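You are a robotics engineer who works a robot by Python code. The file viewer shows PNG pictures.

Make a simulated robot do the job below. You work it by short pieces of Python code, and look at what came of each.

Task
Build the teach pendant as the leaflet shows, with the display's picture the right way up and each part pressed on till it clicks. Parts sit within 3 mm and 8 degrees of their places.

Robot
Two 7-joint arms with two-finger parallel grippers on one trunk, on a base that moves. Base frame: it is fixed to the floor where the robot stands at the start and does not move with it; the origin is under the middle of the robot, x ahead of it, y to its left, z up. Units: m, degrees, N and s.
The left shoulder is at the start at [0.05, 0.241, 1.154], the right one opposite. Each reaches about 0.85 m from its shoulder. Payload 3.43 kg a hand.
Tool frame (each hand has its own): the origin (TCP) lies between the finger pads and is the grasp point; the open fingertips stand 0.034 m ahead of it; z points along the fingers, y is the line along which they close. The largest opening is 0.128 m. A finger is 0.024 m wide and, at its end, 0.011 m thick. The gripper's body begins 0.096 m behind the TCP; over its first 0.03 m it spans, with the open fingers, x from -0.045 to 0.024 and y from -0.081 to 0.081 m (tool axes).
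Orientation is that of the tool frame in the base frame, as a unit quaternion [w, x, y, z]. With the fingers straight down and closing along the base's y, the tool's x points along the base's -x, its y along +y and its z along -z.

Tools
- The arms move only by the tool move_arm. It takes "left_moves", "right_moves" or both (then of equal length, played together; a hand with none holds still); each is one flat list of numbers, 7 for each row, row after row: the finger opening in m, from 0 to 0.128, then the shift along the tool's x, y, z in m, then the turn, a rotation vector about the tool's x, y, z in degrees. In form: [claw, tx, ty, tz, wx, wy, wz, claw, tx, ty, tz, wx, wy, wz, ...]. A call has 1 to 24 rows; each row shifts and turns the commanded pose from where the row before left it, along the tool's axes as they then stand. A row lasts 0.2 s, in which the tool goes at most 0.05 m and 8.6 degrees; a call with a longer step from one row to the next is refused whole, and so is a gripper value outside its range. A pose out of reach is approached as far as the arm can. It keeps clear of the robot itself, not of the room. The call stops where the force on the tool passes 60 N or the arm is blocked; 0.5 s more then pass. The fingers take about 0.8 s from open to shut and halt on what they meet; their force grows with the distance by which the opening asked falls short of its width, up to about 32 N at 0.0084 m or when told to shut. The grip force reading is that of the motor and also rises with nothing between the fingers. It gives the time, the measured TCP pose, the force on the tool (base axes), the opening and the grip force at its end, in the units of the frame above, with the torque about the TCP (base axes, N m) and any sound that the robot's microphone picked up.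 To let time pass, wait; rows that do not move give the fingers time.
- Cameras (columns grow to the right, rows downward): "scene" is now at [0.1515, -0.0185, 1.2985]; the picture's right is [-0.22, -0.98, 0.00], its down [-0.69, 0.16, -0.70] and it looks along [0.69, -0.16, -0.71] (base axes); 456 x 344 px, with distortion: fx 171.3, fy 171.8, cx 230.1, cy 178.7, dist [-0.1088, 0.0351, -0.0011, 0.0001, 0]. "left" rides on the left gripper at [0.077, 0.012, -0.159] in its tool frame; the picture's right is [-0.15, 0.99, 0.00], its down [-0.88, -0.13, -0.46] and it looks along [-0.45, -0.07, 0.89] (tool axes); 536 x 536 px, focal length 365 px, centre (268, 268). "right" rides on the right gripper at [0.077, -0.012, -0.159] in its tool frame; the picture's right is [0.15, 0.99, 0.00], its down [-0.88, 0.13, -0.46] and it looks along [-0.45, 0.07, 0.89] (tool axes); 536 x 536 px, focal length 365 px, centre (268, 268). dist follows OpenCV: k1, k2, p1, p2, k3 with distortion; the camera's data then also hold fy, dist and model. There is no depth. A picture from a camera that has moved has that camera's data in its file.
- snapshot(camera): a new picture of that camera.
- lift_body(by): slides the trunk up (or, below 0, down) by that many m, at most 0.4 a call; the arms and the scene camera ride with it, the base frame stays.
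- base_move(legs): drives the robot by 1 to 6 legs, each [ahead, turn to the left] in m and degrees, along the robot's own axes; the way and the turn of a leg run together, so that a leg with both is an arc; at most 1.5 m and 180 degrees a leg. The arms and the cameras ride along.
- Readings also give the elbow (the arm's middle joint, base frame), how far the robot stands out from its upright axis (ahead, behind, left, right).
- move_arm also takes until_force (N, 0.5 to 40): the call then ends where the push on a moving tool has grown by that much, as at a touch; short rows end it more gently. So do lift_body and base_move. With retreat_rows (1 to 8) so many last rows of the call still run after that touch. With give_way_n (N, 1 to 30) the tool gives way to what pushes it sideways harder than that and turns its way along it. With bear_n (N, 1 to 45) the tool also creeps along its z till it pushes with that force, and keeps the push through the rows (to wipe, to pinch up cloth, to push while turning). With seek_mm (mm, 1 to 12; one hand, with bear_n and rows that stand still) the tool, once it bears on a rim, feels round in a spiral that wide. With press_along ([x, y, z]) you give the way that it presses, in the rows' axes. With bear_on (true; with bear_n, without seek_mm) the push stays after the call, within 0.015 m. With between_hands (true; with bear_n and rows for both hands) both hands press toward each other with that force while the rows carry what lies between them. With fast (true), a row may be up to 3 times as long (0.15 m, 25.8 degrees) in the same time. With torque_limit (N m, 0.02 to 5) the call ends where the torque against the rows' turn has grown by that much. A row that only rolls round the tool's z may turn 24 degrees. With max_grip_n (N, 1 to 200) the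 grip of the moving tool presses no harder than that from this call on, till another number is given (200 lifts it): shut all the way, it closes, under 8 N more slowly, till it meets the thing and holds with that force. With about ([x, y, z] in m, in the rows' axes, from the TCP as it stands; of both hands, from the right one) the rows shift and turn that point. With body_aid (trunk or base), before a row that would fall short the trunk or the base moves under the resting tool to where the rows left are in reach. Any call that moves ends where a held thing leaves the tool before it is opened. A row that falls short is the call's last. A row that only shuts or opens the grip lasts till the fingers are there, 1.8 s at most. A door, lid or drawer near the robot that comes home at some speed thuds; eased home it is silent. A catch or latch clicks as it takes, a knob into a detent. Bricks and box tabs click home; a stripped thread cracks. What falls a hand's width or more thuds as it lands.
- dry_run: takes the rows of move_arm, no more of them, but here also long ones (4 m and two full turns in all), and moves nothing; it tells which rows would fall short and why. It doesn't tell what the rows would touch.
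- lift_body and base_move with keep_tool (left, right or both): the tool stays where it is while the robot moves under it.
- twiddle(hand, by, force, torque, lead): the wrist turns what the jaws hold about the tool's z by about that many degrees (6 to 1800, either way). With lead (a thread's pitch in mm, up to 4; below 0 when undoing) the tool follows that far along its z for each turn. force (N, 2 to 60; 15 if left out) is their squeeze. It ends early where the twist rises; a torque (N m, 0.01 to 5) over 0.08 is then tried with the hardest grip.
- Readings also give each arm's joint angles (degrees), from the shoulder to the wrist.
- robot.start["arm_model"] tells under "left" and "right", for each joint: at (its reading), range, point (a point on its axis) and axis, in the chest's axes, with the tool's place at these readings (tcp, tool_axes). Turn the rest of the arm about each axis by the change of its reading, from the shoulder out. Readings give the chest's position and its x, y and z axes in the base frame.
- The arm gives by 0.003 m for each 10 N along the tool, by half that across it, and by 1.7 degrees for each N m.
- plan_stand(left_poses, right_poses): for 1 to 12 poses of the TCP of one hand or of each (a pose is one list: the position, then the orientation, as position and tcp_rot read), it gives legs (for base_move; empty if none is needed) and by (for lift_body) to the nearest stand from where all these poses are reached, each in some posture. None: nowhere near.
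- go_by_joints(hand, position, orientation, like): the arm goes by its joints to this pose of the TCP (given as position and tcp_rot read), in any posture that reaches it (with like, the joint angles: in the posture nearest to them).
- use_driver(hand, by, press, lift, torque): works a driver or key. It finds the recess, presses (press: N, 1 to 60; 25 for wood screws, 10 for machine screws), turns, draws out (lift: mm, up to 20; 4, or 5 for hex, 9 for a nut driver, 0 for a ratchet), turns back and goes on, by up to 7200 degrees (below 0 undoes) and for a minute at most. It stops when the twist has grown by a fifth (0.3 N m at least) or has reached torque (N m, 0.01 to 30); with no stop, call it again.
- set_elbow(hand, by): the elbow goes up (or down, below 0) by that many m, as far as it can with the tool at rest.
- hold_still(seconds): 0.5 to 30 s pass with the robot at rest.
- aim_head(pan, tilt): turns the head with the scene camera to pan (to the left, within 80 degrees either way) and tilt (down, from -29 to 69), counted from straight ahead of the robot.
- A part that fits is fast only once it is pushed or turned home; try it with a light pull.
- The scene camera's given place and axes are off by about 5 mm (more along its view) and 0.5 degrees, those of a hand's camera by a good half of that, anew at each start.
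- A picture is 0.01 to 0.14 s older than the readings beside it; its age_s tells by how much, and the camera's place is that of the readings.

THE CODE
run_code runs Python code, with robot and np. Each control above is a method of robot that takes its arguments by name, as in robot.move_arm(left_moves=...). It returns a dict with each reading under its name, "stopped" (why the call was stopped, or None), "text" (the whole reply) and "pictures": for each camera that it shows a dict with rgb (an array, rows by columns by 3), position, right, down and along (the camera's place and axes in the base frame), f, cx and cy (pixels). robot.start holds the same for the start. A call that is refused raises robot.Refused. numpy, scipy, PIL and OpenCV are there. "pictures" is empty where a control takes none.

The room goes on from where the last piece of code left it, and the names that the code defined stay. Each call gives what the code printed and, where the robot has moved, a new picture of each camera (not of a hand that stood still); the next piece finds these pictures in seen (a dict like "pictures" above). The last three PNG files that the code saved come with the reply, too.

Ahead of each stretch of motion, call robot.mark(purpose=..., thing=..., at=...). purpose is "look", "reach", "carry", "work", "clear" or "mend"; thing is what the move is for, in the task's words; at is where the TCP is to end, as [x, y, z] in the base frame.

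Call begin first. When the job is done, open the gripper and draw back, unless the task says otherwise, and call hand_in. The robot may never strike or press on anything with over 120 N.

Request:
begin()

```text
The code runs in /workdir/runs/start0.
time: 0.0
left_position: [0.4266, 0.1118, 1.1077]
left_tcp_rot: [0.001, 0.0, 1.0, 0.0]
left_ft_force: [-1.1, 0.4, -0.3]
left_ft_torque: [-0.05, 0.04, -0.02]
left_width: 0.128
left_grasp_force: 0.1
left_joint angles: [110.1, 29.3, -81.3, 95.4, -70.1, 106.1, -109.6]
left_elbow: [0.3121, 0.3756, 1.2527]
right_position: [0.3449, -0.275, 1.2065]
right_tcp_rot: [0.0, 0.0, 1.0, 0.0]
right_ft_force: [-0.7, 0.2, 0.4]
right_ft_torque: [0.0, 0.0, -0.01]
right_width: 0.128
right_grasp_force: 0.1
right_joint angles: [-11.6, 134.9, 43.4, 102.4, 139.3, -100.0, 39.6]
right_elbow: [0.1087, -0.4517, 1.3735]
trunk travel left (down, up): [-0.325, 0.076]
robot x, y, heading: [-0.0028, 0.0011, 0.1]
stands out: [0.471, 0.28, 0.439, 0.526]
chest position: [-0.0017, -0.0007, 1.1536]
chest axes: [[1.0, 0.0, 0.0], [0.0, 1.0, 0.0], [0.0, 0.0, 1.0]]
head pan, tilt: [-12.8, 45.3]
at 0 s; pictures: scene, right, left
```

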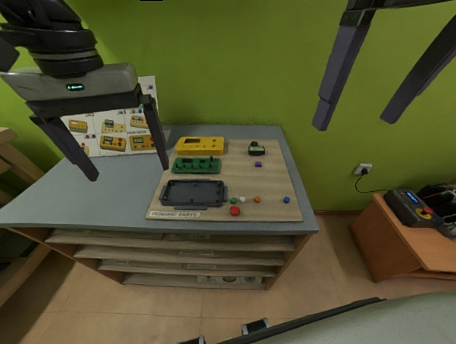

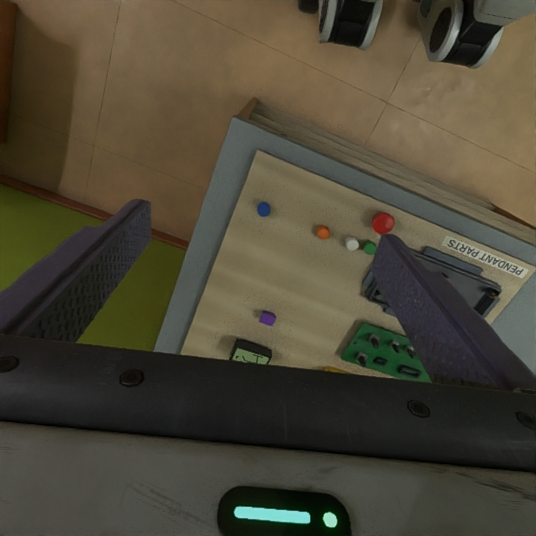

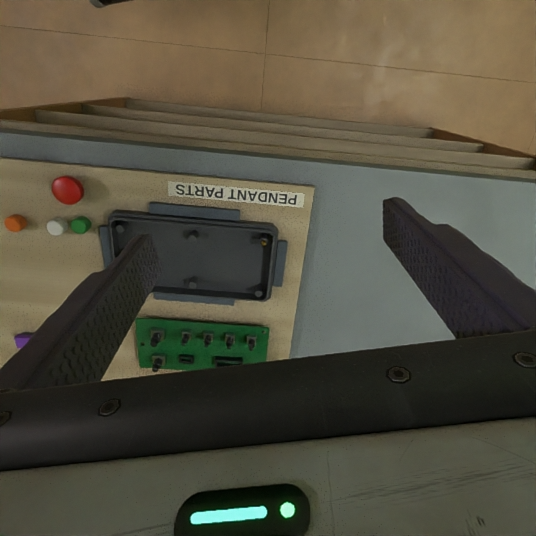

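```python
import cv2, numpy as np
from PIL import Image
P=robot.start['pictures']
for k,v in P.items():
    print(k,{a:(b if a!='rgb' else b.shape) for a,b in v.items()})
print(robot.start.keys())
print(robot.start['arm_model'])
def crop(p,box,s,name):
    im=Image.fromarray(p['rgb']).crop(box)
    im=im.resize((im.width*s,im.height*s),Image.BICUBIC); im.save(name)
crop(P['scene'],(40,60,320,240),4,'a.png')
crop(P['left'],(0,150,330,400),3,'b.png')
crop(P['right'],(200,150,536,400),3,'c.png')
```

```text
scene {'position': array([ 0.1515, -0.0185,  1.2985]), 'right': array([-0.2212, -0.9752,  0.    ]), 'down': array([-0.6935,  0.1573, -0.7031]), 'along': array([ 0.6857, -0.1555, -0.7111]), 'f': 171.3, 'cx': 230.1, 'cy': 178.7, 'fy': 171.8, 'dist': array([-1.088e-01,  3.510e-02, -1.100e-03,  1.000e-04,  0.000e+00]), 'model': 'radial', 'age_s': 0.029, 'rgb': (344, 456, 3)}
right {'position': array([ 0.2671, -0.2862,  1.364 ]), 'right': array([-1.441e-01,  9.896e-01, -1.000e-04]), 'down': array([0.8811, 0.1284, 0.4552]), 'along': array([ 0.4505,  0.0655, -0.8903]), 'f': 365.3, 'cx': 268.0, 'cy': 268.0, 'age_s': 0.014, 'rgb': (536, 536, 3)}
left {'position': array([0.3476, 0.1228, 1.2655]), 'right': array([ 1.468e-01,  9.891e-01, -8.000e-04]), 'down': array([ 0.8797, -0.1302,  0.4574]), 'along': array([ 0.4523, -0.0679, -0.8893]), 'f': 365.3, 'cx': 268.0, 'cy': 268.0, 'age_s': 0.026, 'rgb': (536, 536, 3)}
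dict_keys(['stopped', 'text', 'time', 'left_position', 'left_tcp_rot', 'left_ft_force', 'left_ft_torque', 'left_width', 'left_grasp_force', 'left_joint angles', 'left_elbow', 'right_position', 'right_tcp_rot', 'right_ft_force', 'right_ft_torque', 'right_width', 'right_grasp_force', 'right_joint angles', 'right_elbow', 'trunk travel left (down, up)', 'robot x, y, heading', 'stands out', 'chest position', 'chest axes', 'head pan, tilt', 'pictures', 'arm_model'])
{'left': {'at': [110.14, 29.3, -81.32, 95.43, -70.06, 106.12, -109.65], 'range': [[-66.0, 170.0], [-23.0, 147.0], [-147.0, 147.0], [2.0, 144.0], [-164.0, 164.0], [-115.0, 115.0], [-172.0, 172.0]], 'point': [[0.05, 0.1768, 0.0], [0.05, 0.2412, 0.0], [0.1261, 0.2867, 0.0279], [0.3119, 0.3756, 0.0992], [0.3599, 0.2969, 0.1325], [0.4258, 0.1124, 0.1894], [0.4258, 0.1124, 0.1344]], 'axis': [[0.0, -1.0, 0.0], [-0.3443, 0.0, 0.9389], [-0.8187, -0.4894, -0.3002], [0.4097, -0.1317, -0.9027], [-0.3229, 0.9045, -0.2785], [0.9417, 0.3364, 0.0006], [-0.0009, 0.0006, 1.0]], 'slides': [False, False, False, False, False, False, False], 'tcp': [0.426, 0.1122, -0.0466], 'tool_axes': [[-1.0, -0.0001, -0.0009], [-0.0001, 1.0, -0.0006], [0.0009, -0.0006, -1.0]]}, 'right': {'at': [-11.56, 134.89, 43.4, 102.44, 139.29, -100.0, 39.57], 'range': [[-66.0, 170.0], [-23.0, 147.0], [-147.0, 147.0], [2.0, 144.0], [-164.0, 164.0], [-115.0, 115.0], [-172.0, 172.0]], 'point': [[0.05, -0.1767, 0.0], [0.05, -0.2411, 0.0], [0.0632, -0.307, 0.0643], [0.11, -0.4511, 0.221], [0.1892, -0.4027, 0.2526], [0.3443, -0.275, 0.2883], [0.3443, -0.275, 0.2333]], 'axis': [[0.0, -1.0, 0.0], [-0.9797, 0.0, 0.2004], [0.1414, -0.7085, 0.6914], [-0.57, 0.5128, 0.642], [0.7599, 0.6261, 0.1745], [0.6359, -0.7718, 0.0003], [0.0008, 0.0003, -1.0]], 'slides': [False, False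, False, False, False, False, False], 'tcp': [0.3445, -0.2749, 0.0523], 'tool_axes': [[-1.0, 0.0016, -0.0008], [0.0016, 1.0, 0.0003], [0.0008, 0.0003, -1.0]]}}
at 0 s; pictures: a.png, b.png, c.png
```

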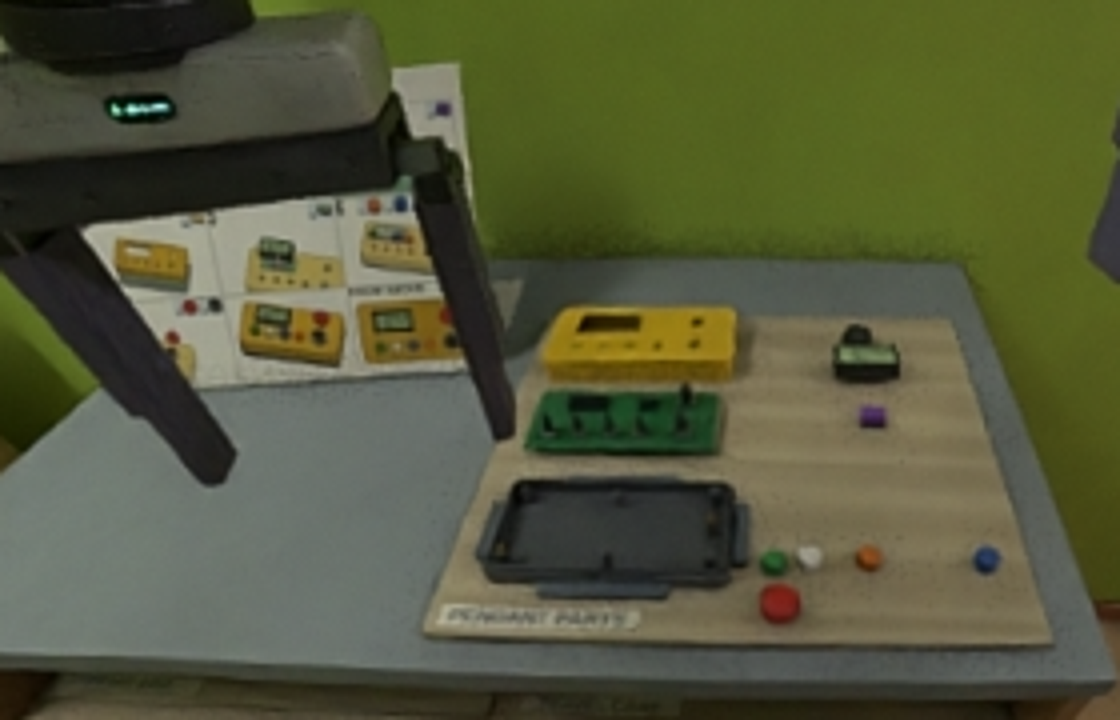

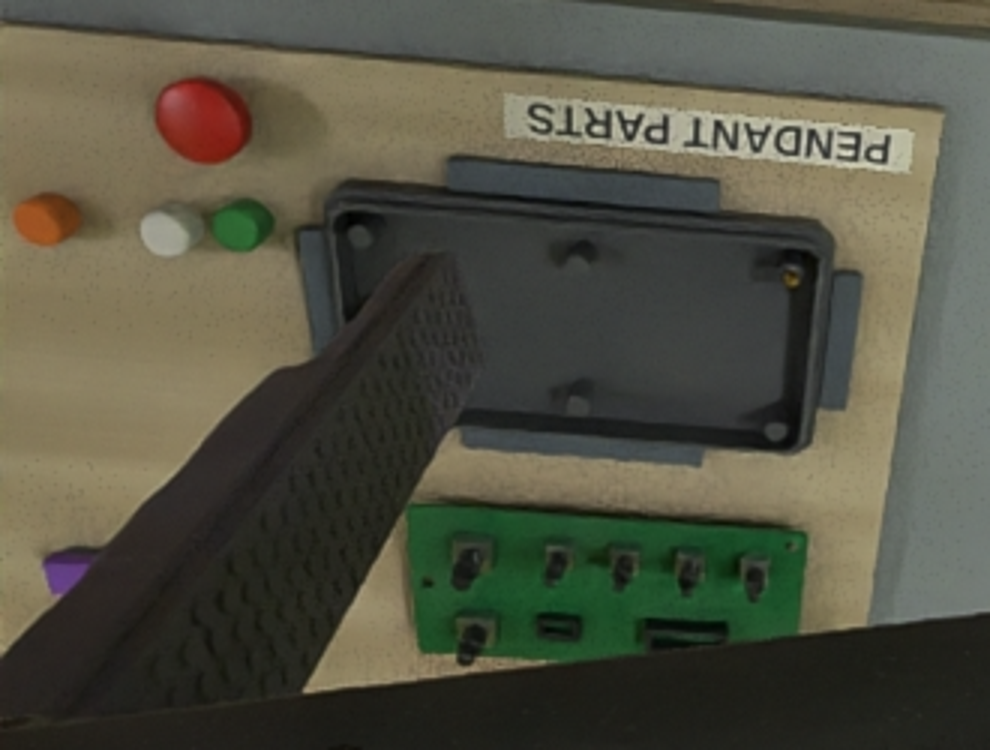

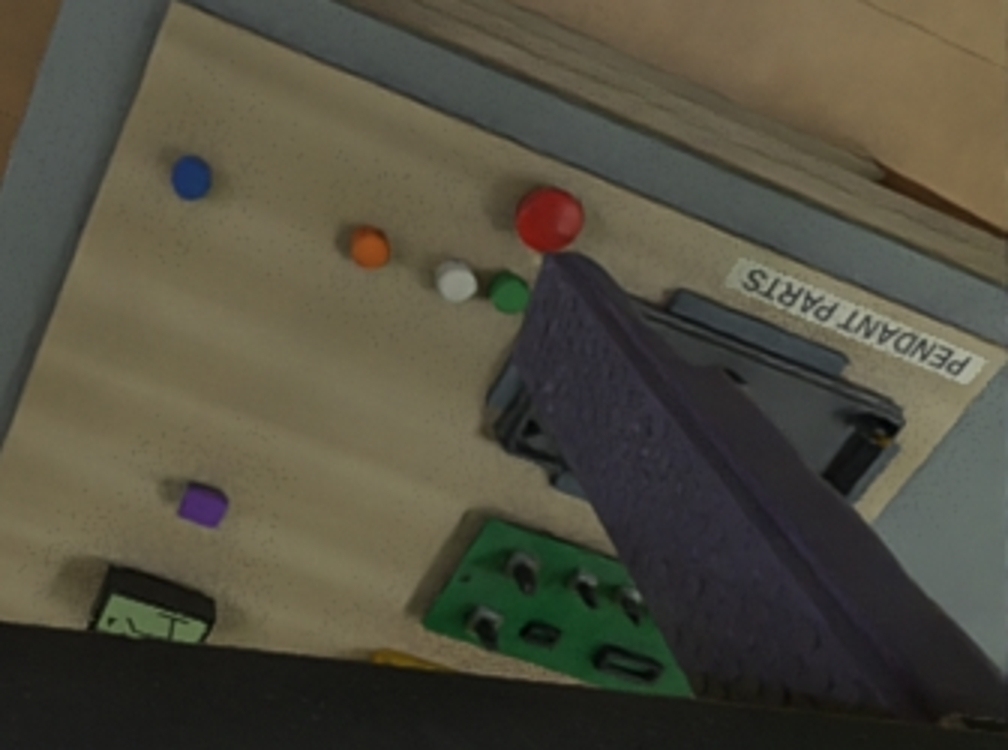

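```python
from scipy.spatial.transform import Rotation as Rot
np.set_printoptions(precision=4,suppress=True,linewidth=150)
def ray(p,u,v):
    if 'dist' in p:
        K=np.array([[p['f'],0,p['cx']],[0,p['fy'],p['cy']],[0,0,1]])
        x,y=cv2.undistortPointsIter(np.array([[[u,v]]],float),K,np.array(p['dist']),None,None,(3,100,1e-9))[0,0]
    else: x,y=(u-p['cx'])/p['f'],(v-p['cy'])/p['f']
    d=x*np.array(p['right'])+y*np.array(p['down'])+np.array(p['along'])
    return np.array(p['position']),d/np.linalg.norm(d)
def onz(p,u,v,z):
    o,d=ray(p,u,v); return o+d*(z-o[2])/d[2]
def tri(*obs):
    A=np.zeros((3,3));b=np.zeros(3);rs=[]
    for p,u,v in obs:
        o,d=ray(p,u,v);M=np.eye(3)-np.outer(d,d);A+=M;b+=M@o;rs.append((o,M))
    X=np.linalg.solve(A,b)
    return X,np.array([np.linalg.norm(M@(X-o)) for o,M in rs])
def proj(p,X):
    X=np.atleast_2d(X)-np.array(p['position'])
    z=X@p['along'];x=X@p['right']/z;y=X@p['down']/z
    if 'dist' in p:
        k1,k2,p1,p2,k3=p['dist'];r=x*x+y*y;s=1+k1*r+k2*r*r+k3*r**3
        x,y=x*s+2*p1*x*y+p2*(r+2*x*x),y*s+p1*(r+2*y*y)+2*p2*x*y
    return np.c_[x*p['f']+p['cx'],y*p.get('fy',p['f'])+p['cy']]
S,L,R=P['scene'],P['left'],P['right']
def sc(x,y): return (S,40+x/4-.5,60+y/4-.5)
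def lc(x,y): return (L,x/3-.5,150+y/3-.5)
def rc(x,y): return (R,200+x/3-.5,150+y/3-.5)
print('red',tri(sc(780,600),lc(203,120),rc(549,219)))
print('orange',tri(sc(869,554),lc(42,222),rc(370,249)))
print('white',tri(sc(809,554),lc(166,232),rc(457,283)))
print('green',tri(sc(774,559),lc(238,229),rc(510,295)))
print('matcorner',tri(sc(423,634),lc(943,106),rc(1008,348)))
print('matcorner2',tri(sc(1053,642),rc(175,2)))
print('pin',tri(sc(502,548),lc(792,277),rc(880,437)))
print('pcb',tri(sc(721,452),lc(408,506),rc(490,519)))
print('blue',tri(sc(987,556),rc(191,179)))
print('purple',tri(sc(873,413),rc(203,508)))
for n,(x,y) in dict(lfBL=(190,390),lfBR=(470,370),tabFL=(0,655),tabFR=(1115,682),tabBR=(962,263),matBR=(950,318),matBL=(545,320)).items():
    print(n,onz(*sc(x,y),0.85),onz(*sc(x,y),0.8))
```

```text
red (array([ 0.4195, -0.0994,  0.886 ]), array([0.0077, 0.0027, 0.0056]))
orange (array([ 0.4483, -0.1771,  0.8808]), array([0.0078, 0.0025, 0.0057]))
white (array([ 0.4585, -0.1322,  0.8817]), array([0.0078, 0.0028, 0.0055]))
green (array([ 0.4611, -0.1052,  0.881 ]), array([0.0076, 0.0029, 0.0053]))
matcorner (array([0.4576, 0.1598, 0.8677]), array([0.0084, 0.003 , 0.0057]))
matcorner2 (array([ 0.3531, -0.286 ,  0.8636]), array([0.0042, 0.0042]))
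pin (array([0.5051, 0.0966, 0.8936]), array([0.008 , 0.0026, 0.0057]))
pcb (array([ 0.5896, -0.0831,  0.8808]), array([0.0033, 0.0009, 0.0028]))
blue (array([ 0.4304, -0.2673,  0.8733]), array([0.0056, 0.0056]))
purple (array([ 0.6127, -0.2351,  0.8748]), array([0.006, 0.006]))
lfBL [0.8616 0.487  0.85  ] [0.9407 0.5433 0.8   ]
lfBR [0.8188 0.1647 0.85  ] [0.8932 0.1851 0.8   ]
tabFL [0.5238 0.5106 0.85  ] [0.5653 0.5696 0.8   ]
tabFR [ 0.3214 -0.3214  0.85  ] [ 0.3404 -0.3552  0.8   ]
tabBR [ 0.9227 -0.4728  0.85  ] [ 1.0086 -0.5235  0.8   ]
matBR [ 0.797  -0.3983  0.85  ] [ 0.8689 -0.4407  0.8   ]
matBL [0.9023 0.0817 0.85  ] [0.986  0.0929 0.8   ]
at 0 s; pictures: none, as the robot has not moved
```

```python
from scipy.spatial.transform import Slerp
import pickle
last=robot.start
def q2R(q): return Rot.from_quat([q[1],q[2],q[3],q[0]])
def R2q(r):
    x,y,z,w=r.as_quat(); return [w,x,y,z]
def pose(h,r=None):
    r=r or last
    return np.array(r[h+'_position'],float),q2R(r[h+'_tcp_rot'])
DOWN=Rot.from_matrix(np.diag([-1.,1,-1]))
def ori(yaw=0,pitch=0,roll=0):
    # yaw about base z; pitch>0 swings the fingers forward
    return Rot.from_euler('z',yaw,degrees=True)*Rot.from_euler('y',-pitch,degrees=True)*Rot.from_euler('x',roll,degrees=True)*DOWN
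def seg(p0,r0,w0,p1,r1,w1,n=None,vs=0.04,va=7.5):
    d=np.linalg.norm(p1-p0);a=np.degrees((r0.inv()*r1).magnitude())
    n=n or max(1,int(np.ceil(max(d/vs,a/va))))
    sl=Slerp([0,1],Rot.concatenate([r0,r1]))
    return [(p0+(p1-p0)*t,sl(t),w0+(w1-w0)*t) for t in np.arange(1,n+1)/n]
def torows(p,r,pts):
    rows=[]
    for p1,r1,w in pts:
        rows+=[float(np.clip(w,0,0.128))]+list(map(float,r.inv().apply(p1-p)))+list(map(float,np.degrees((r.inv()*r1).as_rotvec())))
        p,r=p1,r1
    return rows
W={'left':0.128,'right':0.128}
def status(r,hs=('left','right')):
    print('t',r['time'],'stopped:',r['stopped'])
    for h in hs:
        p,rr=pose(h,r); e=(rr*DOWN.inv()).as_euler('ZYX',degrees=True)
        print(h,p,'ypr',e.round(2),'F',r[h+'_ft_force'],'T',r[h+'_ft_torque'],'w',r[h+'_width'],'g',r[h+'_grasp_force'])
    for l in r['text'].split('\n'):
        if not l.startswith(('left_','right_','time','trunk travel','robot x','stands out','chest','head pan')): print('  |',l)
p0,r0=pose('left')
pts=seg(p0,r0,0.128,np.array([0.66,0.33,1.11]),ori(-7,58),0.128)
rows=torows(p0,r0,pts)
print(len(pts)); print(robot.dry_run(left_moves=rows)['text'])
```

```text
8
every row is in reach
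at 0 s; pictures: scene
```

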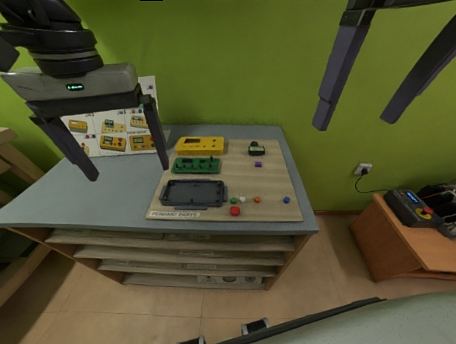

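```python
robot.mark(purpose='look',thing='leaflet',at=[0.66,0.33,1.11])
last=robot.move_arm(left_moves=rows); status(last)
print(last['pictures'].keys())
```

```text
t 2.1 stopped: None
left [0.6606 0.3283 1.1119] ypr [ -7.24 -57.75   0.06] F [-0.2, -0.1, 0.5] T [0.02, 0.01, 0.0] w 0.128 g 0.0
right [ 0.3448 -0.2751  1.2065] ypr [ 0.   -0.11  0.  ] F [0.1, 0.2, -0.6] T [0.0, 0.0, 0.02] w 0.128 g 0.0
  | left joints allow a turn about the tool's z of: [30.0, -360.0]
dict_keys([])
at 2 s; pictures: scene, left
```

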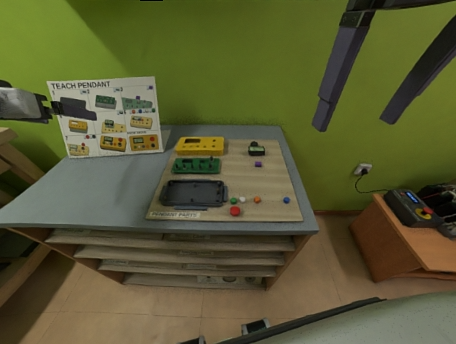

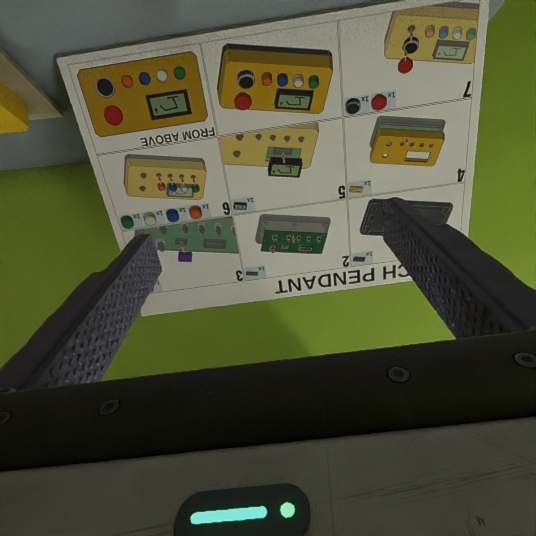

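```python
def snap(cam,n=1):
    ps=[robot.snapshot(camera=cam)['pictures'][cam] for i in range(n)]
    p=dict(ps[-1]); p['rgb']=np.mean([q['rgb'].astype(float) for q in ps],0).round().astype(np.uint8); return p
L1=snap('left',6); S1=snap('scene',6)
def cropr(p,box,s,name,rot=True,g=1.0):
    a=p['rgb']
    if g!=1: a=(255*(a/255.)**g).astype(np.uint8)
    im=Image.fromarray(a).crop(box)
    im=im.resize((int(im.width*s),int(im.height*s)),Image.LANCZOS)
    if rot: im=im.rotate(180)
    im.save(name)
cropr(L1,(40,0,500,320),3,'a.png')
cropr(L1,(110,130,350,300),6,'b.png')
cropr(L1,(60,30,350,160),5,'c.png')
```

```text
at 2 s; pictures: a.png, b.png, c.png
```

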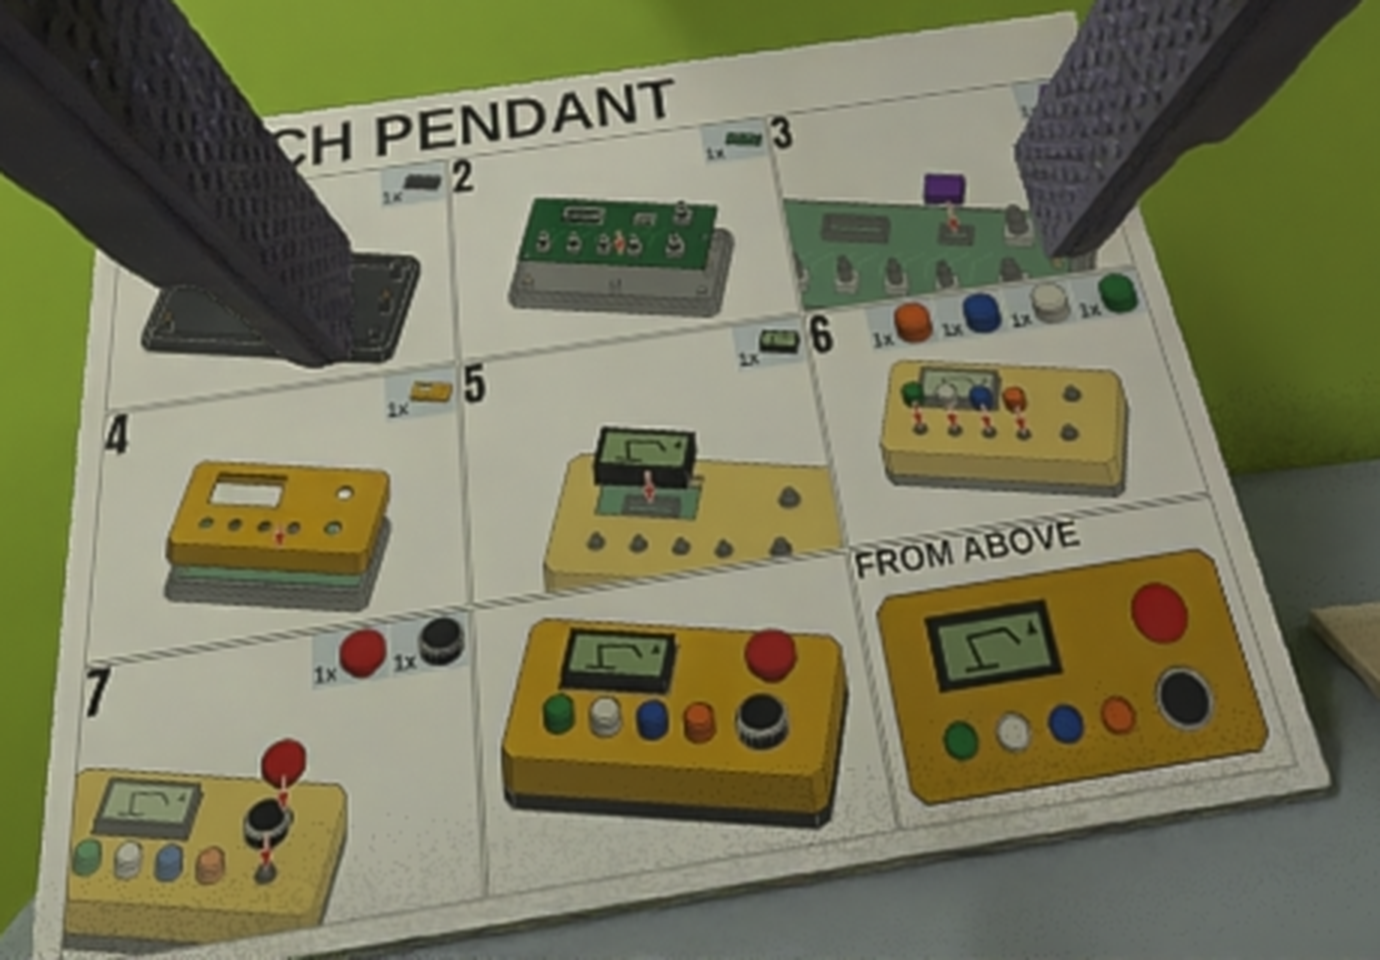

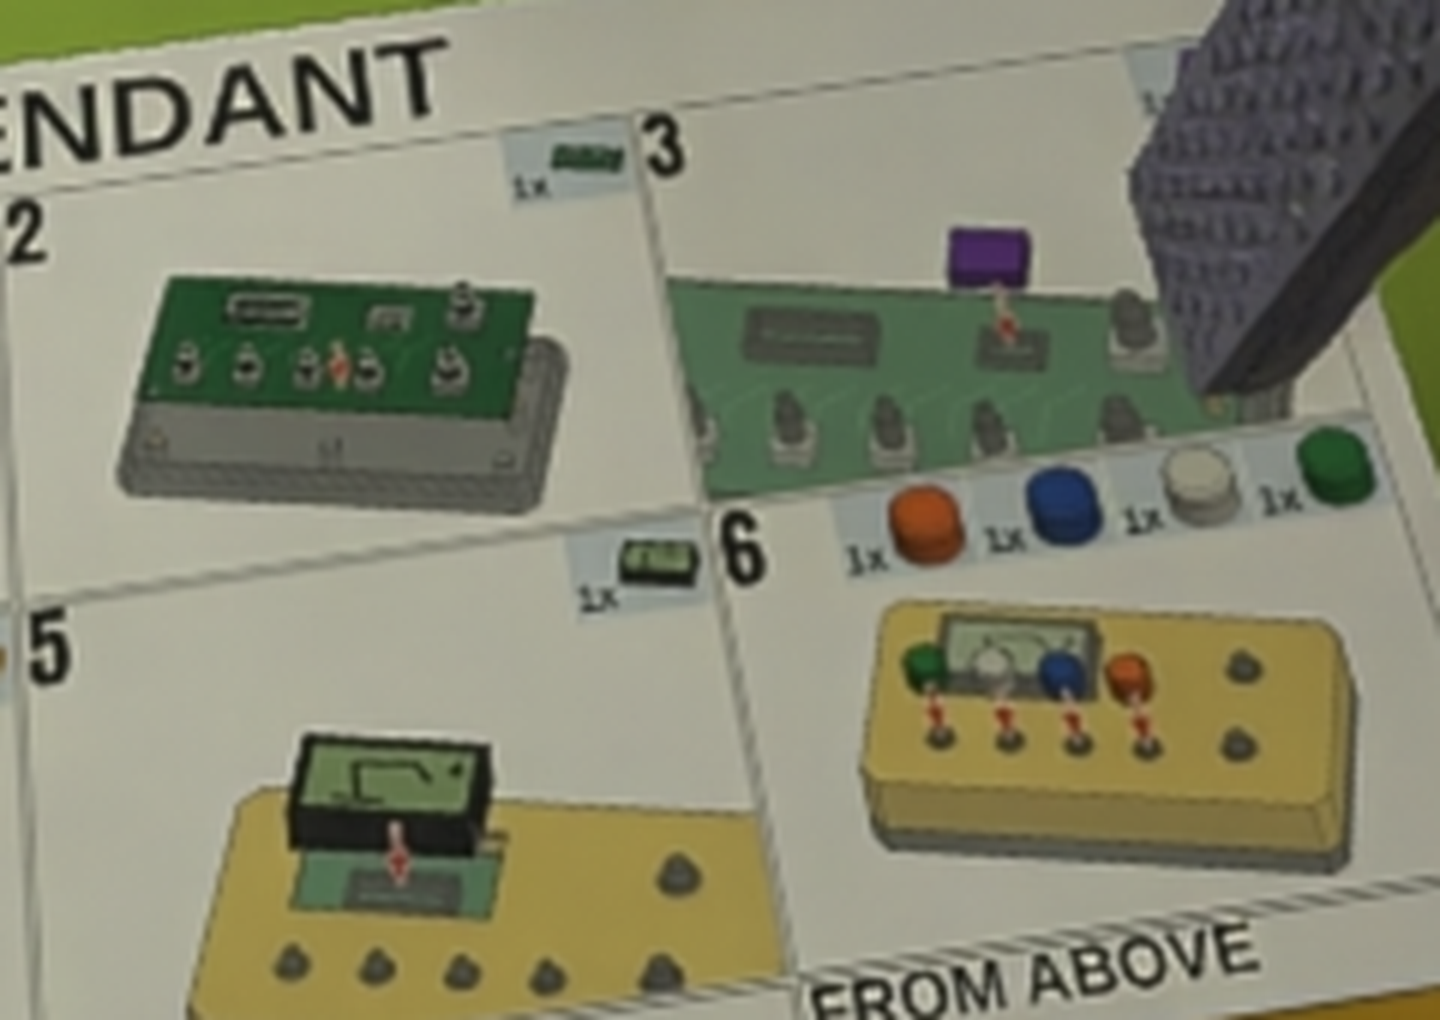

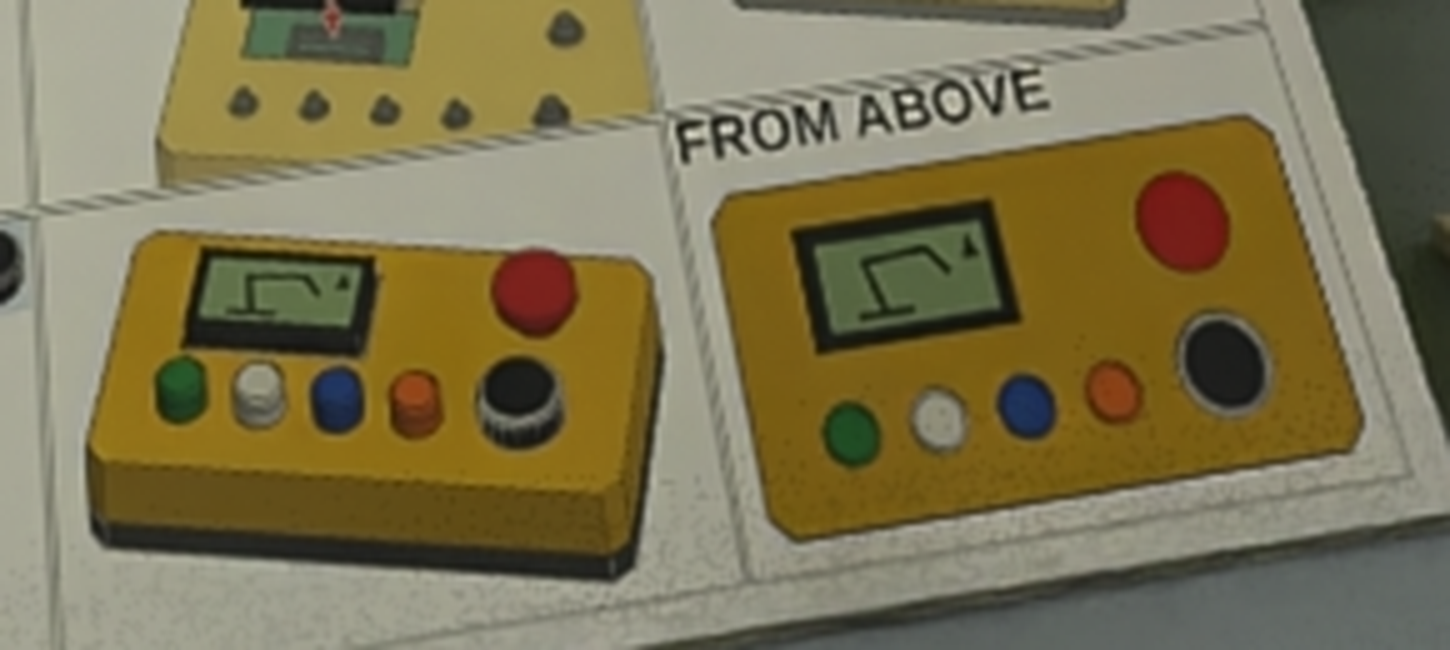

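```python
R1=snap('right',6)
L0=L;R0=R;S0=S
st0=robot.start; st1=last
print(tri(lc(943,106),rc(1008,348)),tri(lc(792,277),rc(880,437)),tri(lc(408,506),rc(490,519)),tri(lc(203,120),rc(549,219)))
for uv in [(350,45),(470,65),(255,100),(235,117)]: print(uv,onz(R,*uv,0.0),onz(R,*uv,0.1),onz(R,*uv,0.86))
for uv in [(255,325),(380,298),(456,292)]: print('S',uv,onz(S,*uv,0.0),onz(S,*uv,0.1),onz(S,*uv,0.3))
for uv in [(126,284),(268,290)]: print('S foot',uv,onz(S,*uv,0.0))
def ortho(p,c,ang,z,su,sv,res,name=None,grid=0.01,g=1.0):
    # picture: right = u, up = v ; ang = heading of v from base x
    a=np.radians(ang);V=np.array([np.cos(a),np.sin(a),0]);U=np.array([np.sin(a),-np.cos(a),0])
    us=np.arange(-su,su,res)+res/2;vs=np.arange(sv,-sv,-res)-res/2
    uu,vv=np.meshgrid(us,vs)
    X=np.array([c[0],c[1],z])+uu[...,None]*U+vv[...,None]*V
    px=proj(p,X.reshape(-1,3)).reshape(len(vs),len(us),2).astype(np.float32)
    im=cv2.remap(p['rgb'],px[...,0],px[...,1],cv2.INTER_CUBIC)
    if g!=1: im=(255*(im/255.)**g).astype(np.uint8)
    if grid:
        for t in np.arange(-int(su/grid),int(su/grid)+1)*grid:
            for s in np.arange(-int(sv/grid),int(sv/grid)+1)*grid:
                cv2.circle(im,(int(round((t+su)/res-.5)),int(round((sv-s)/res-.5))),3 if abs(t)+abs(s)<1e-9 else 1,(255,0,255),-1)
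    if name: Image.fromarray(im).save(name)
    return im
ortho(S1,(0.6,-0.1),-14,0.885,0.3,0.25,0.0005,'a.png',0.05)
ortho(L0,(0.6,-0.1),-14,0.885,0.3,0.25,0.0005,'b.png',0.05)
ortho(R1,(0.6,-0.1),-14,0.885,0.3,0.25,0.0005,'c.png',0.05);
```

```text
(array([0.4577, 0.1577, 0.8615]), array([0.0001, 0.0001])) (array([0.5053, 0.0939, 0.8883]), array([0.0008, 0.0008])) (array([ 0.5894, -0.0847,  0.8793]), array([0.0011, 0.0011])) (array([ 0.4179, -0.1034,  0.8827]), array([0.0005, 0.0005]))
(350, 45) [ 0.1273 -0.0419  0.    ] [ 0.1376 -0.0598  0.1   ] [ 0.2154 -0.1959  0.86  ]
(470, 65) [0.1253 0.3597 0.    ] [0.1357 0.3123 0.1   ] [ 0.2147 -0.0476  0.86  ]
(255, 100) [ 0.3296 -0.3219  0.    ] [ 0.325  -0.3193  0.1   ] [ 0.2902 -0.2994  0.86  ]
(235, 117) [ 0.3927 -0.3836  0.    ] [ 0.3835 -0.3764  0.1   ] [ 0.3135 -0.3222  0.86  ]
S (255, 325) [ 0.1664 -0.1753  0.    ] [ 0.1653 -0.1632  0.1   ] [ 0.163 -0.139  0.3  ]
S (380, 298) [ 0.0953 -1.028   0.    ] [ 0.0996 -0.9502  0.1   ] [ 0.1083 -0.7947  0.3   ]
S (456, 292) [ 0.0322 -1.5367  0.    ] [ 0.0414 -1.4198  0.1   ] [ 0.0597 -1.186   0.3   ]
S foot (126, 284) [0.5635 0.6282 0.    ]
S foot (268, 290) [ 0.3279 -0.3185  0.    ]
at 2 s; pictures: a.png, b.png, c.png
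```

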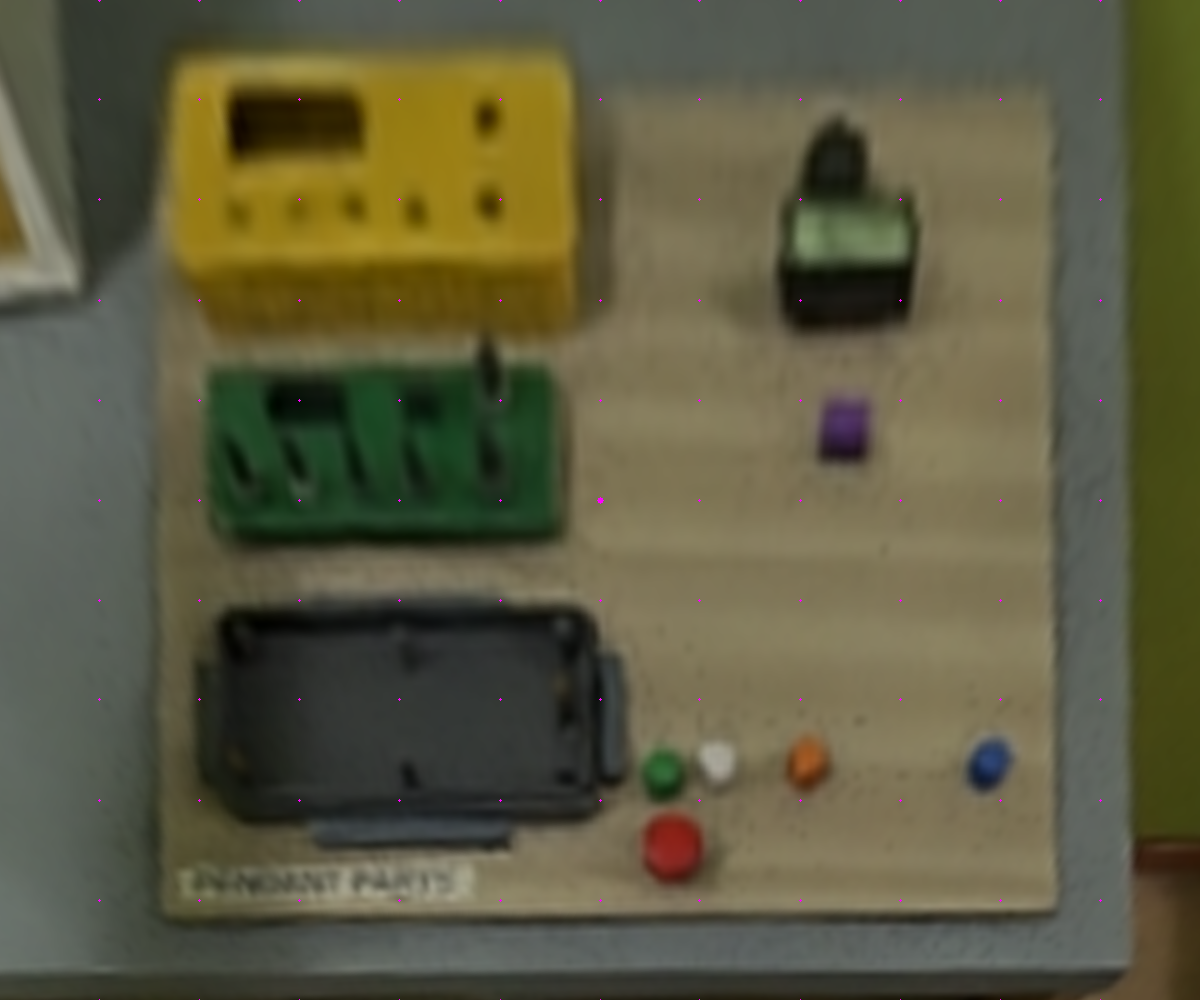

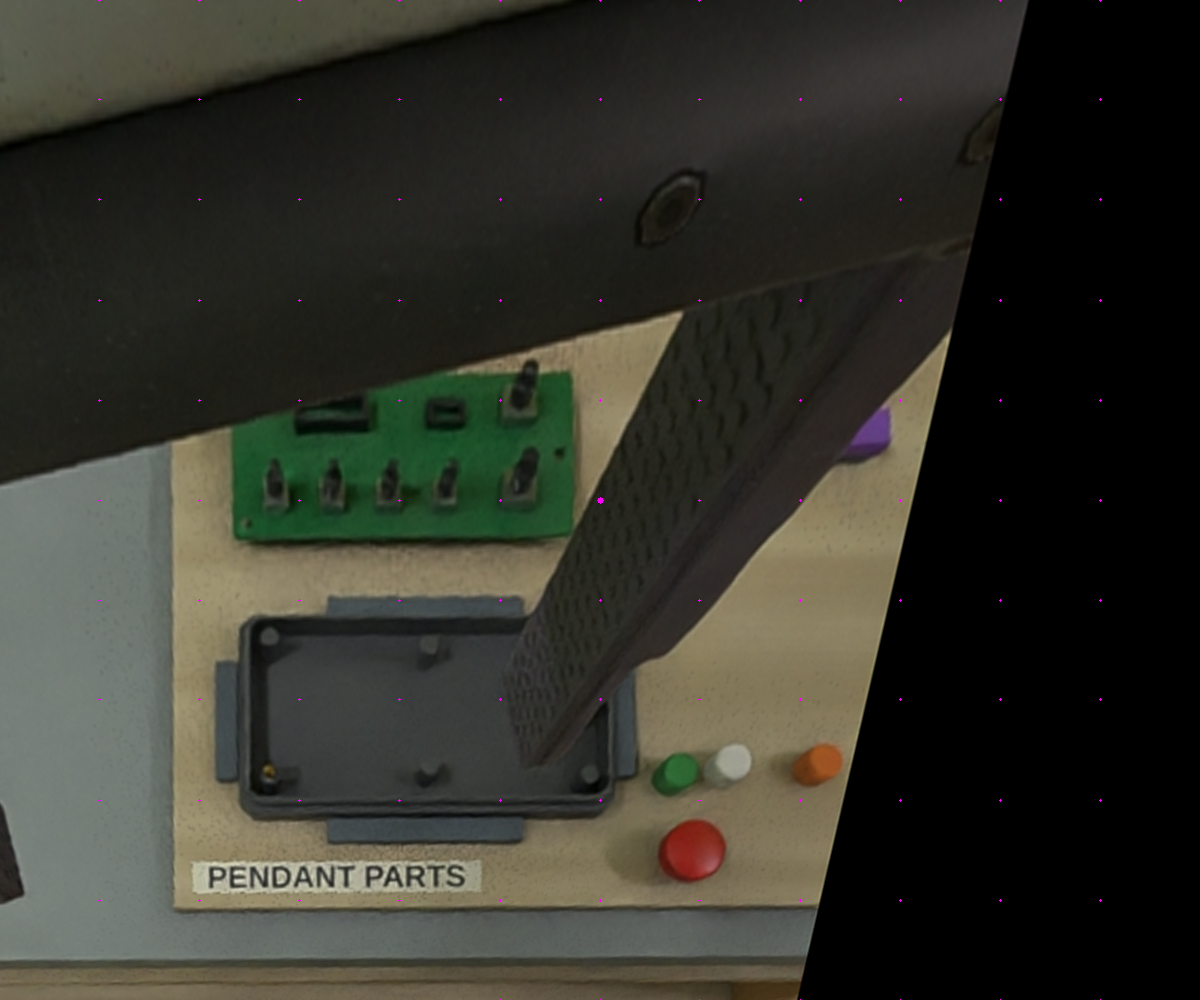

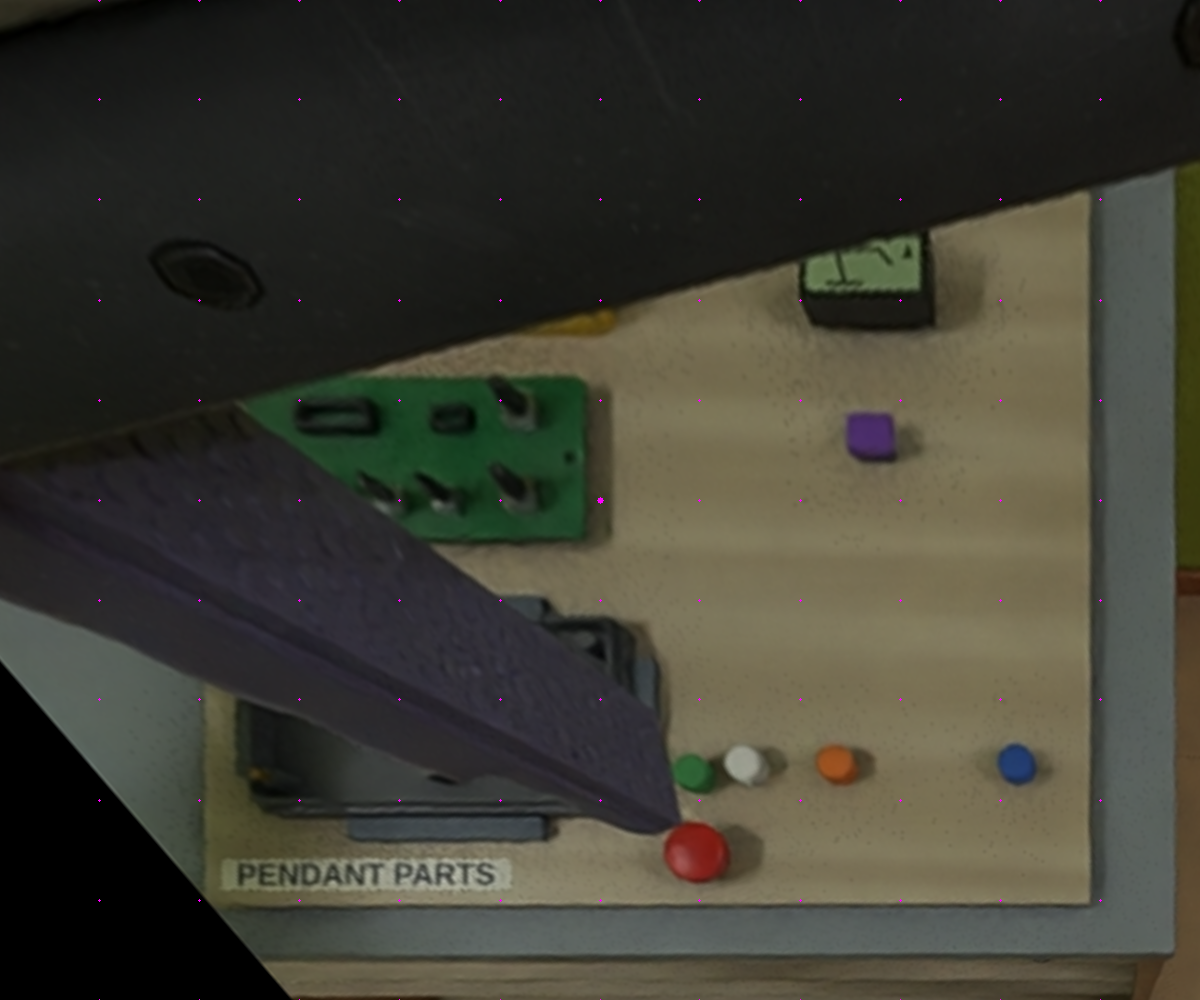

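```python
ANG=-14.0
def M(u,v,z):
    a=np.radians(ANG);V=np.array([np.cos(a),np.sin(a),0]);U=np.array([np.sin(a),-np.cos(a),0])
    return np.array([0.6,-0.1,z])+u*U+v*V
def toM(X):
    a=np.radians(ANG);V=np.array([np.cos(a),np.sin(a),0]);U=np.array([np.sin(a),-np.cos(a),0])
    d=np.array(X)-np.array([0.6,-0.1,0]); return np.stack([d@U,d@V,d[...,2]],-1)
def pl(p,r): return [float(x) for x in list(p)+R2q(r)]
lp=[pl(M(-0.1,0.14,0.91),ori(-104)),pl(M(-0.1,0.14,1.0),ori(-104)),pl(M(-0.087,-0.105,0.91),ori(-104))]
rp=[pl(M(0.13,0.155,0.9),ori(-14)),pl(M(0.13,0.155,0.98),ori(-14)),pl(M(0.047,-0.176,0.9),ori(-14)),pl(M(-0.15,-0.125,0.93),ori(-14))]
print(robot.plan_stand(left_poses=lp)['text'])
print(robot.plan_stand(right_poses=rp)['text'])
print(robot.plan_stand(left_poses=lp,right_poses=rp)['text'])
print(last['text'])
cropr(R1,(200,0,536,200),4,'a.png',rot=True)
cropr(S1,(100,240,456,344),4,'b.png',rot=False)
```

```text
legs: [[0.0, 45.0], [0.1061, 0.0], [0.0, -105.0]]
by: 0.0
legs: [[0.0, -45.0], [0.1061, 0.0], [0.0, 75.0]]
by: 0.0
legs: None
by: None
time: 2.1
left_position: [0.6606, 0.3283, 1.1119]
left_tcp_rot: [0.482, 0.055, 0.874, -0.03]
left_ft_force: [-0.2, -0.1, 0.5]
left_ft_torque: [0.02, 0.01, 0.0]
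left_width: 0.128
left_grasp_force: 0.0
left_joint angles: [97.1, 62.2, -84.4, 96.6, -115.9, 51.2, -143.9]
left_elbow: [0.2115, 0.5044, 1.1764]
right_position: [0.3448, -0.2751, 1.2065]
right_tcp_rot: [0.001, 0.0, 1.0, 0.0]
right_ft_force: [0.1, 0.2, -0.6]
right_ft_torque: [0.0, 0.0, 0.02]
right_width: 0.128
right_grasp_force: 0.0
right_joint angles: [-11.6, 134.8, 43.4, 102.6, 139.2, -99.9, 39.6]
right_elbow: [0.1087, -0.4517, 1.3735]
left joints allow a turn about the tool's z of: [30.0, -360.0]
trunk travel left (down, up): [-0.325, 0.076]
robot x, y, heading: [-0.0028, 0.0011, 0.1]
stands out: [0.705, 0.28, 0.569, 0.526]
chest position: [-0.0013, -0.0005, 1.1552]
chest axes: [[1.0, 0.0, 0.0], [0.0, 1.0, 0.0001], [0.0, -0.0001, 1.0]]
head pan, tilt: [-12.8, 45.3]
at 2 s; pictures: scene, a.png, b.png
```

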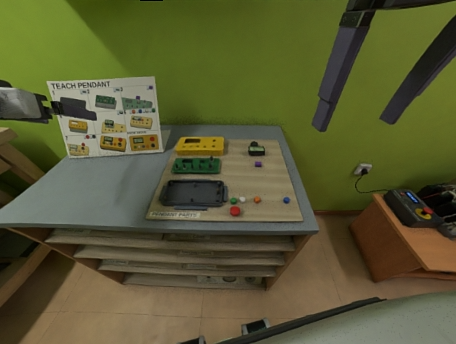

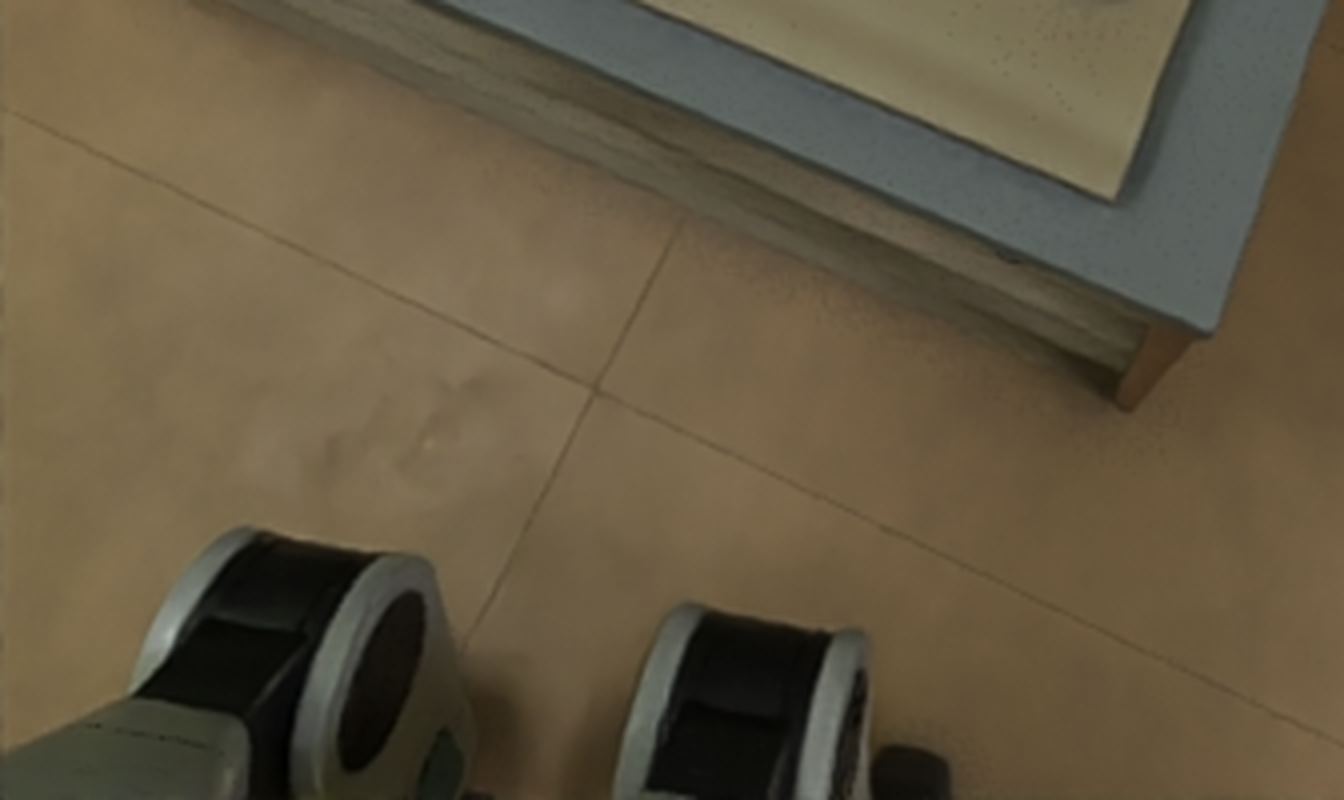

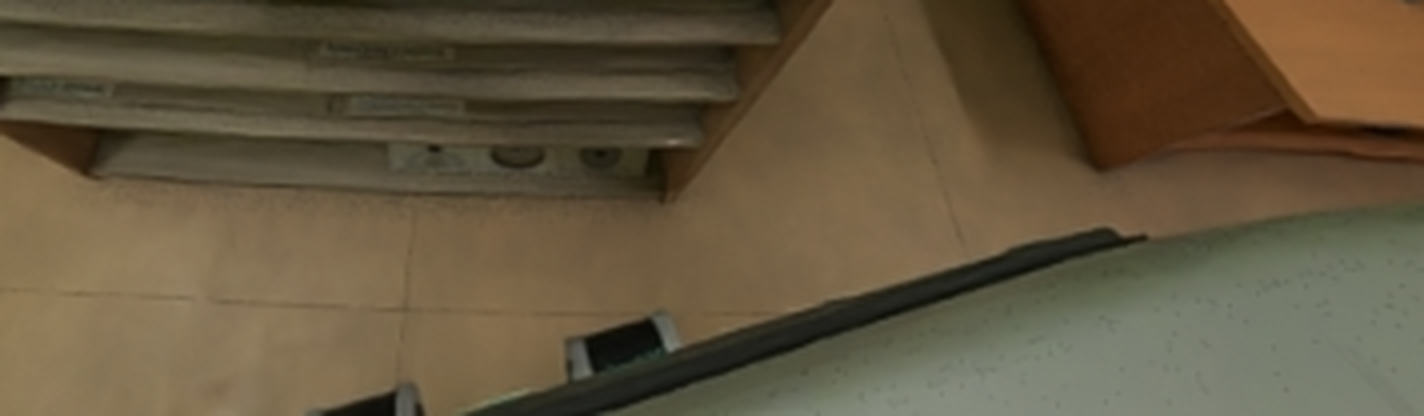

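```python
print(tri((R1,342,46),(S1,254,321)))
def arc(d,t):
    a=np.radians(t)
    return (np.array([d*np.sin(a)/a,d*(1-np.cos(a))/a,0]),t)
def rel(st,p,r):
    Z=Rot.from_euler('z',-st[1],degrees=True); return Z.apply(p-st[0]),Z*r
def dry(h,wps,st=None):
    p,r=pose(h); pts=[]
    for q,o in wps:
        if st: q,o=rel(st,q,o)
        pts.append((q,o,0.05))
    return robot.dry_run(**{h+'_moves':torows(p,r,pts)})['text']
st=arc(0.16,-14)
yl=ori(-104)
print(dry('left',[(M(-0.1,-0.05,1.05),yl),(M(-0.1,0.022,0.91),yl),(M(-0.1,0.022,0.97),yl),(M(-0.087,-0.105,0.97),yl),(M(-0.087,-0.105,0.91),yl),(M(-0.087,-0.105,1.0),yl),(M(-0.1,0.14,1.0),yl),(M(-0.1,0.14,0.91),yl),(M(-0.1,0.14,0.98),yl),(M(-0.087,-0.105,0.98),yl),(M(-0.087,-0.105,0.92),yl)],st))
for y in (76,-14):
  yr=ori(y)
  print(y,dry('right',[(M(0.135,0.0,1.0),yr),(M(0.135,0.033,0.9),yr),(M(-0.07,-0.09,0.97),yr),(M(-0.07,-0.09,0.92),yr),(M(0.135,0.105,0.98),yr),(M(0.135,0.105,0.91),yr),(M(-0.125,-0.09,0.98),yr),(M(-0.125,-0.09,0.93),yr),(M(0.04,-0.137,0.97),yr),(M(0.04,-0.137,0.9),yr),(M(-0.155,-0.125,0.98),yr),(M(-0.155,-0.125,0.93),yr),(M(0.208,-0.132,0.9),yr),(M(0.047,-0.176,0.9),yr),(M(0.13,0.16,0.98),yr),(M(0.13,0.16,0.9),yr)],st))
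```

```text
(array([ 0.1742, -0.1288,  0.393 ]), array([0.002, 0.002]))
left hand would fall short: row 1, 2, 3, 4, 5, 6, 7, 8, 9, 10, 11 (row 1: joint 7 at its end (1 is at the shoulder); short by 0.217 m and 64.0 degrees; another posture of the arm reaches the last pose; with body_aid the robot looks for a place from which the rows are in reach)
76 right hand would fall short: row 1, 2, 3, 4, 5, 6, 7, 8, 9, 10, 11, 12, 13, 14, 15, 16 (row 1: joint 1, 2 at its end (1 is at the shoulder); short by 0.033 m and 10.0 degrees; another posture of the arm reaches the last pose; with body_aid the robot looks for a place from which the rows are in reach)
-14 right hand would fall short: row 1, 2, 3, 4, 5, 6, 7, 8, 9, 10, 11, 12, 13, 14, 15, 16 (row 1: joint 1, 2 at its end (1 is at the shoulder); short by 0.035 m and 0.0 degrees; another posture of the arm reaches the last pose; with body_aid the robot looks for a place from which the rows are in reach)
at 2 s; pictures: scene
```

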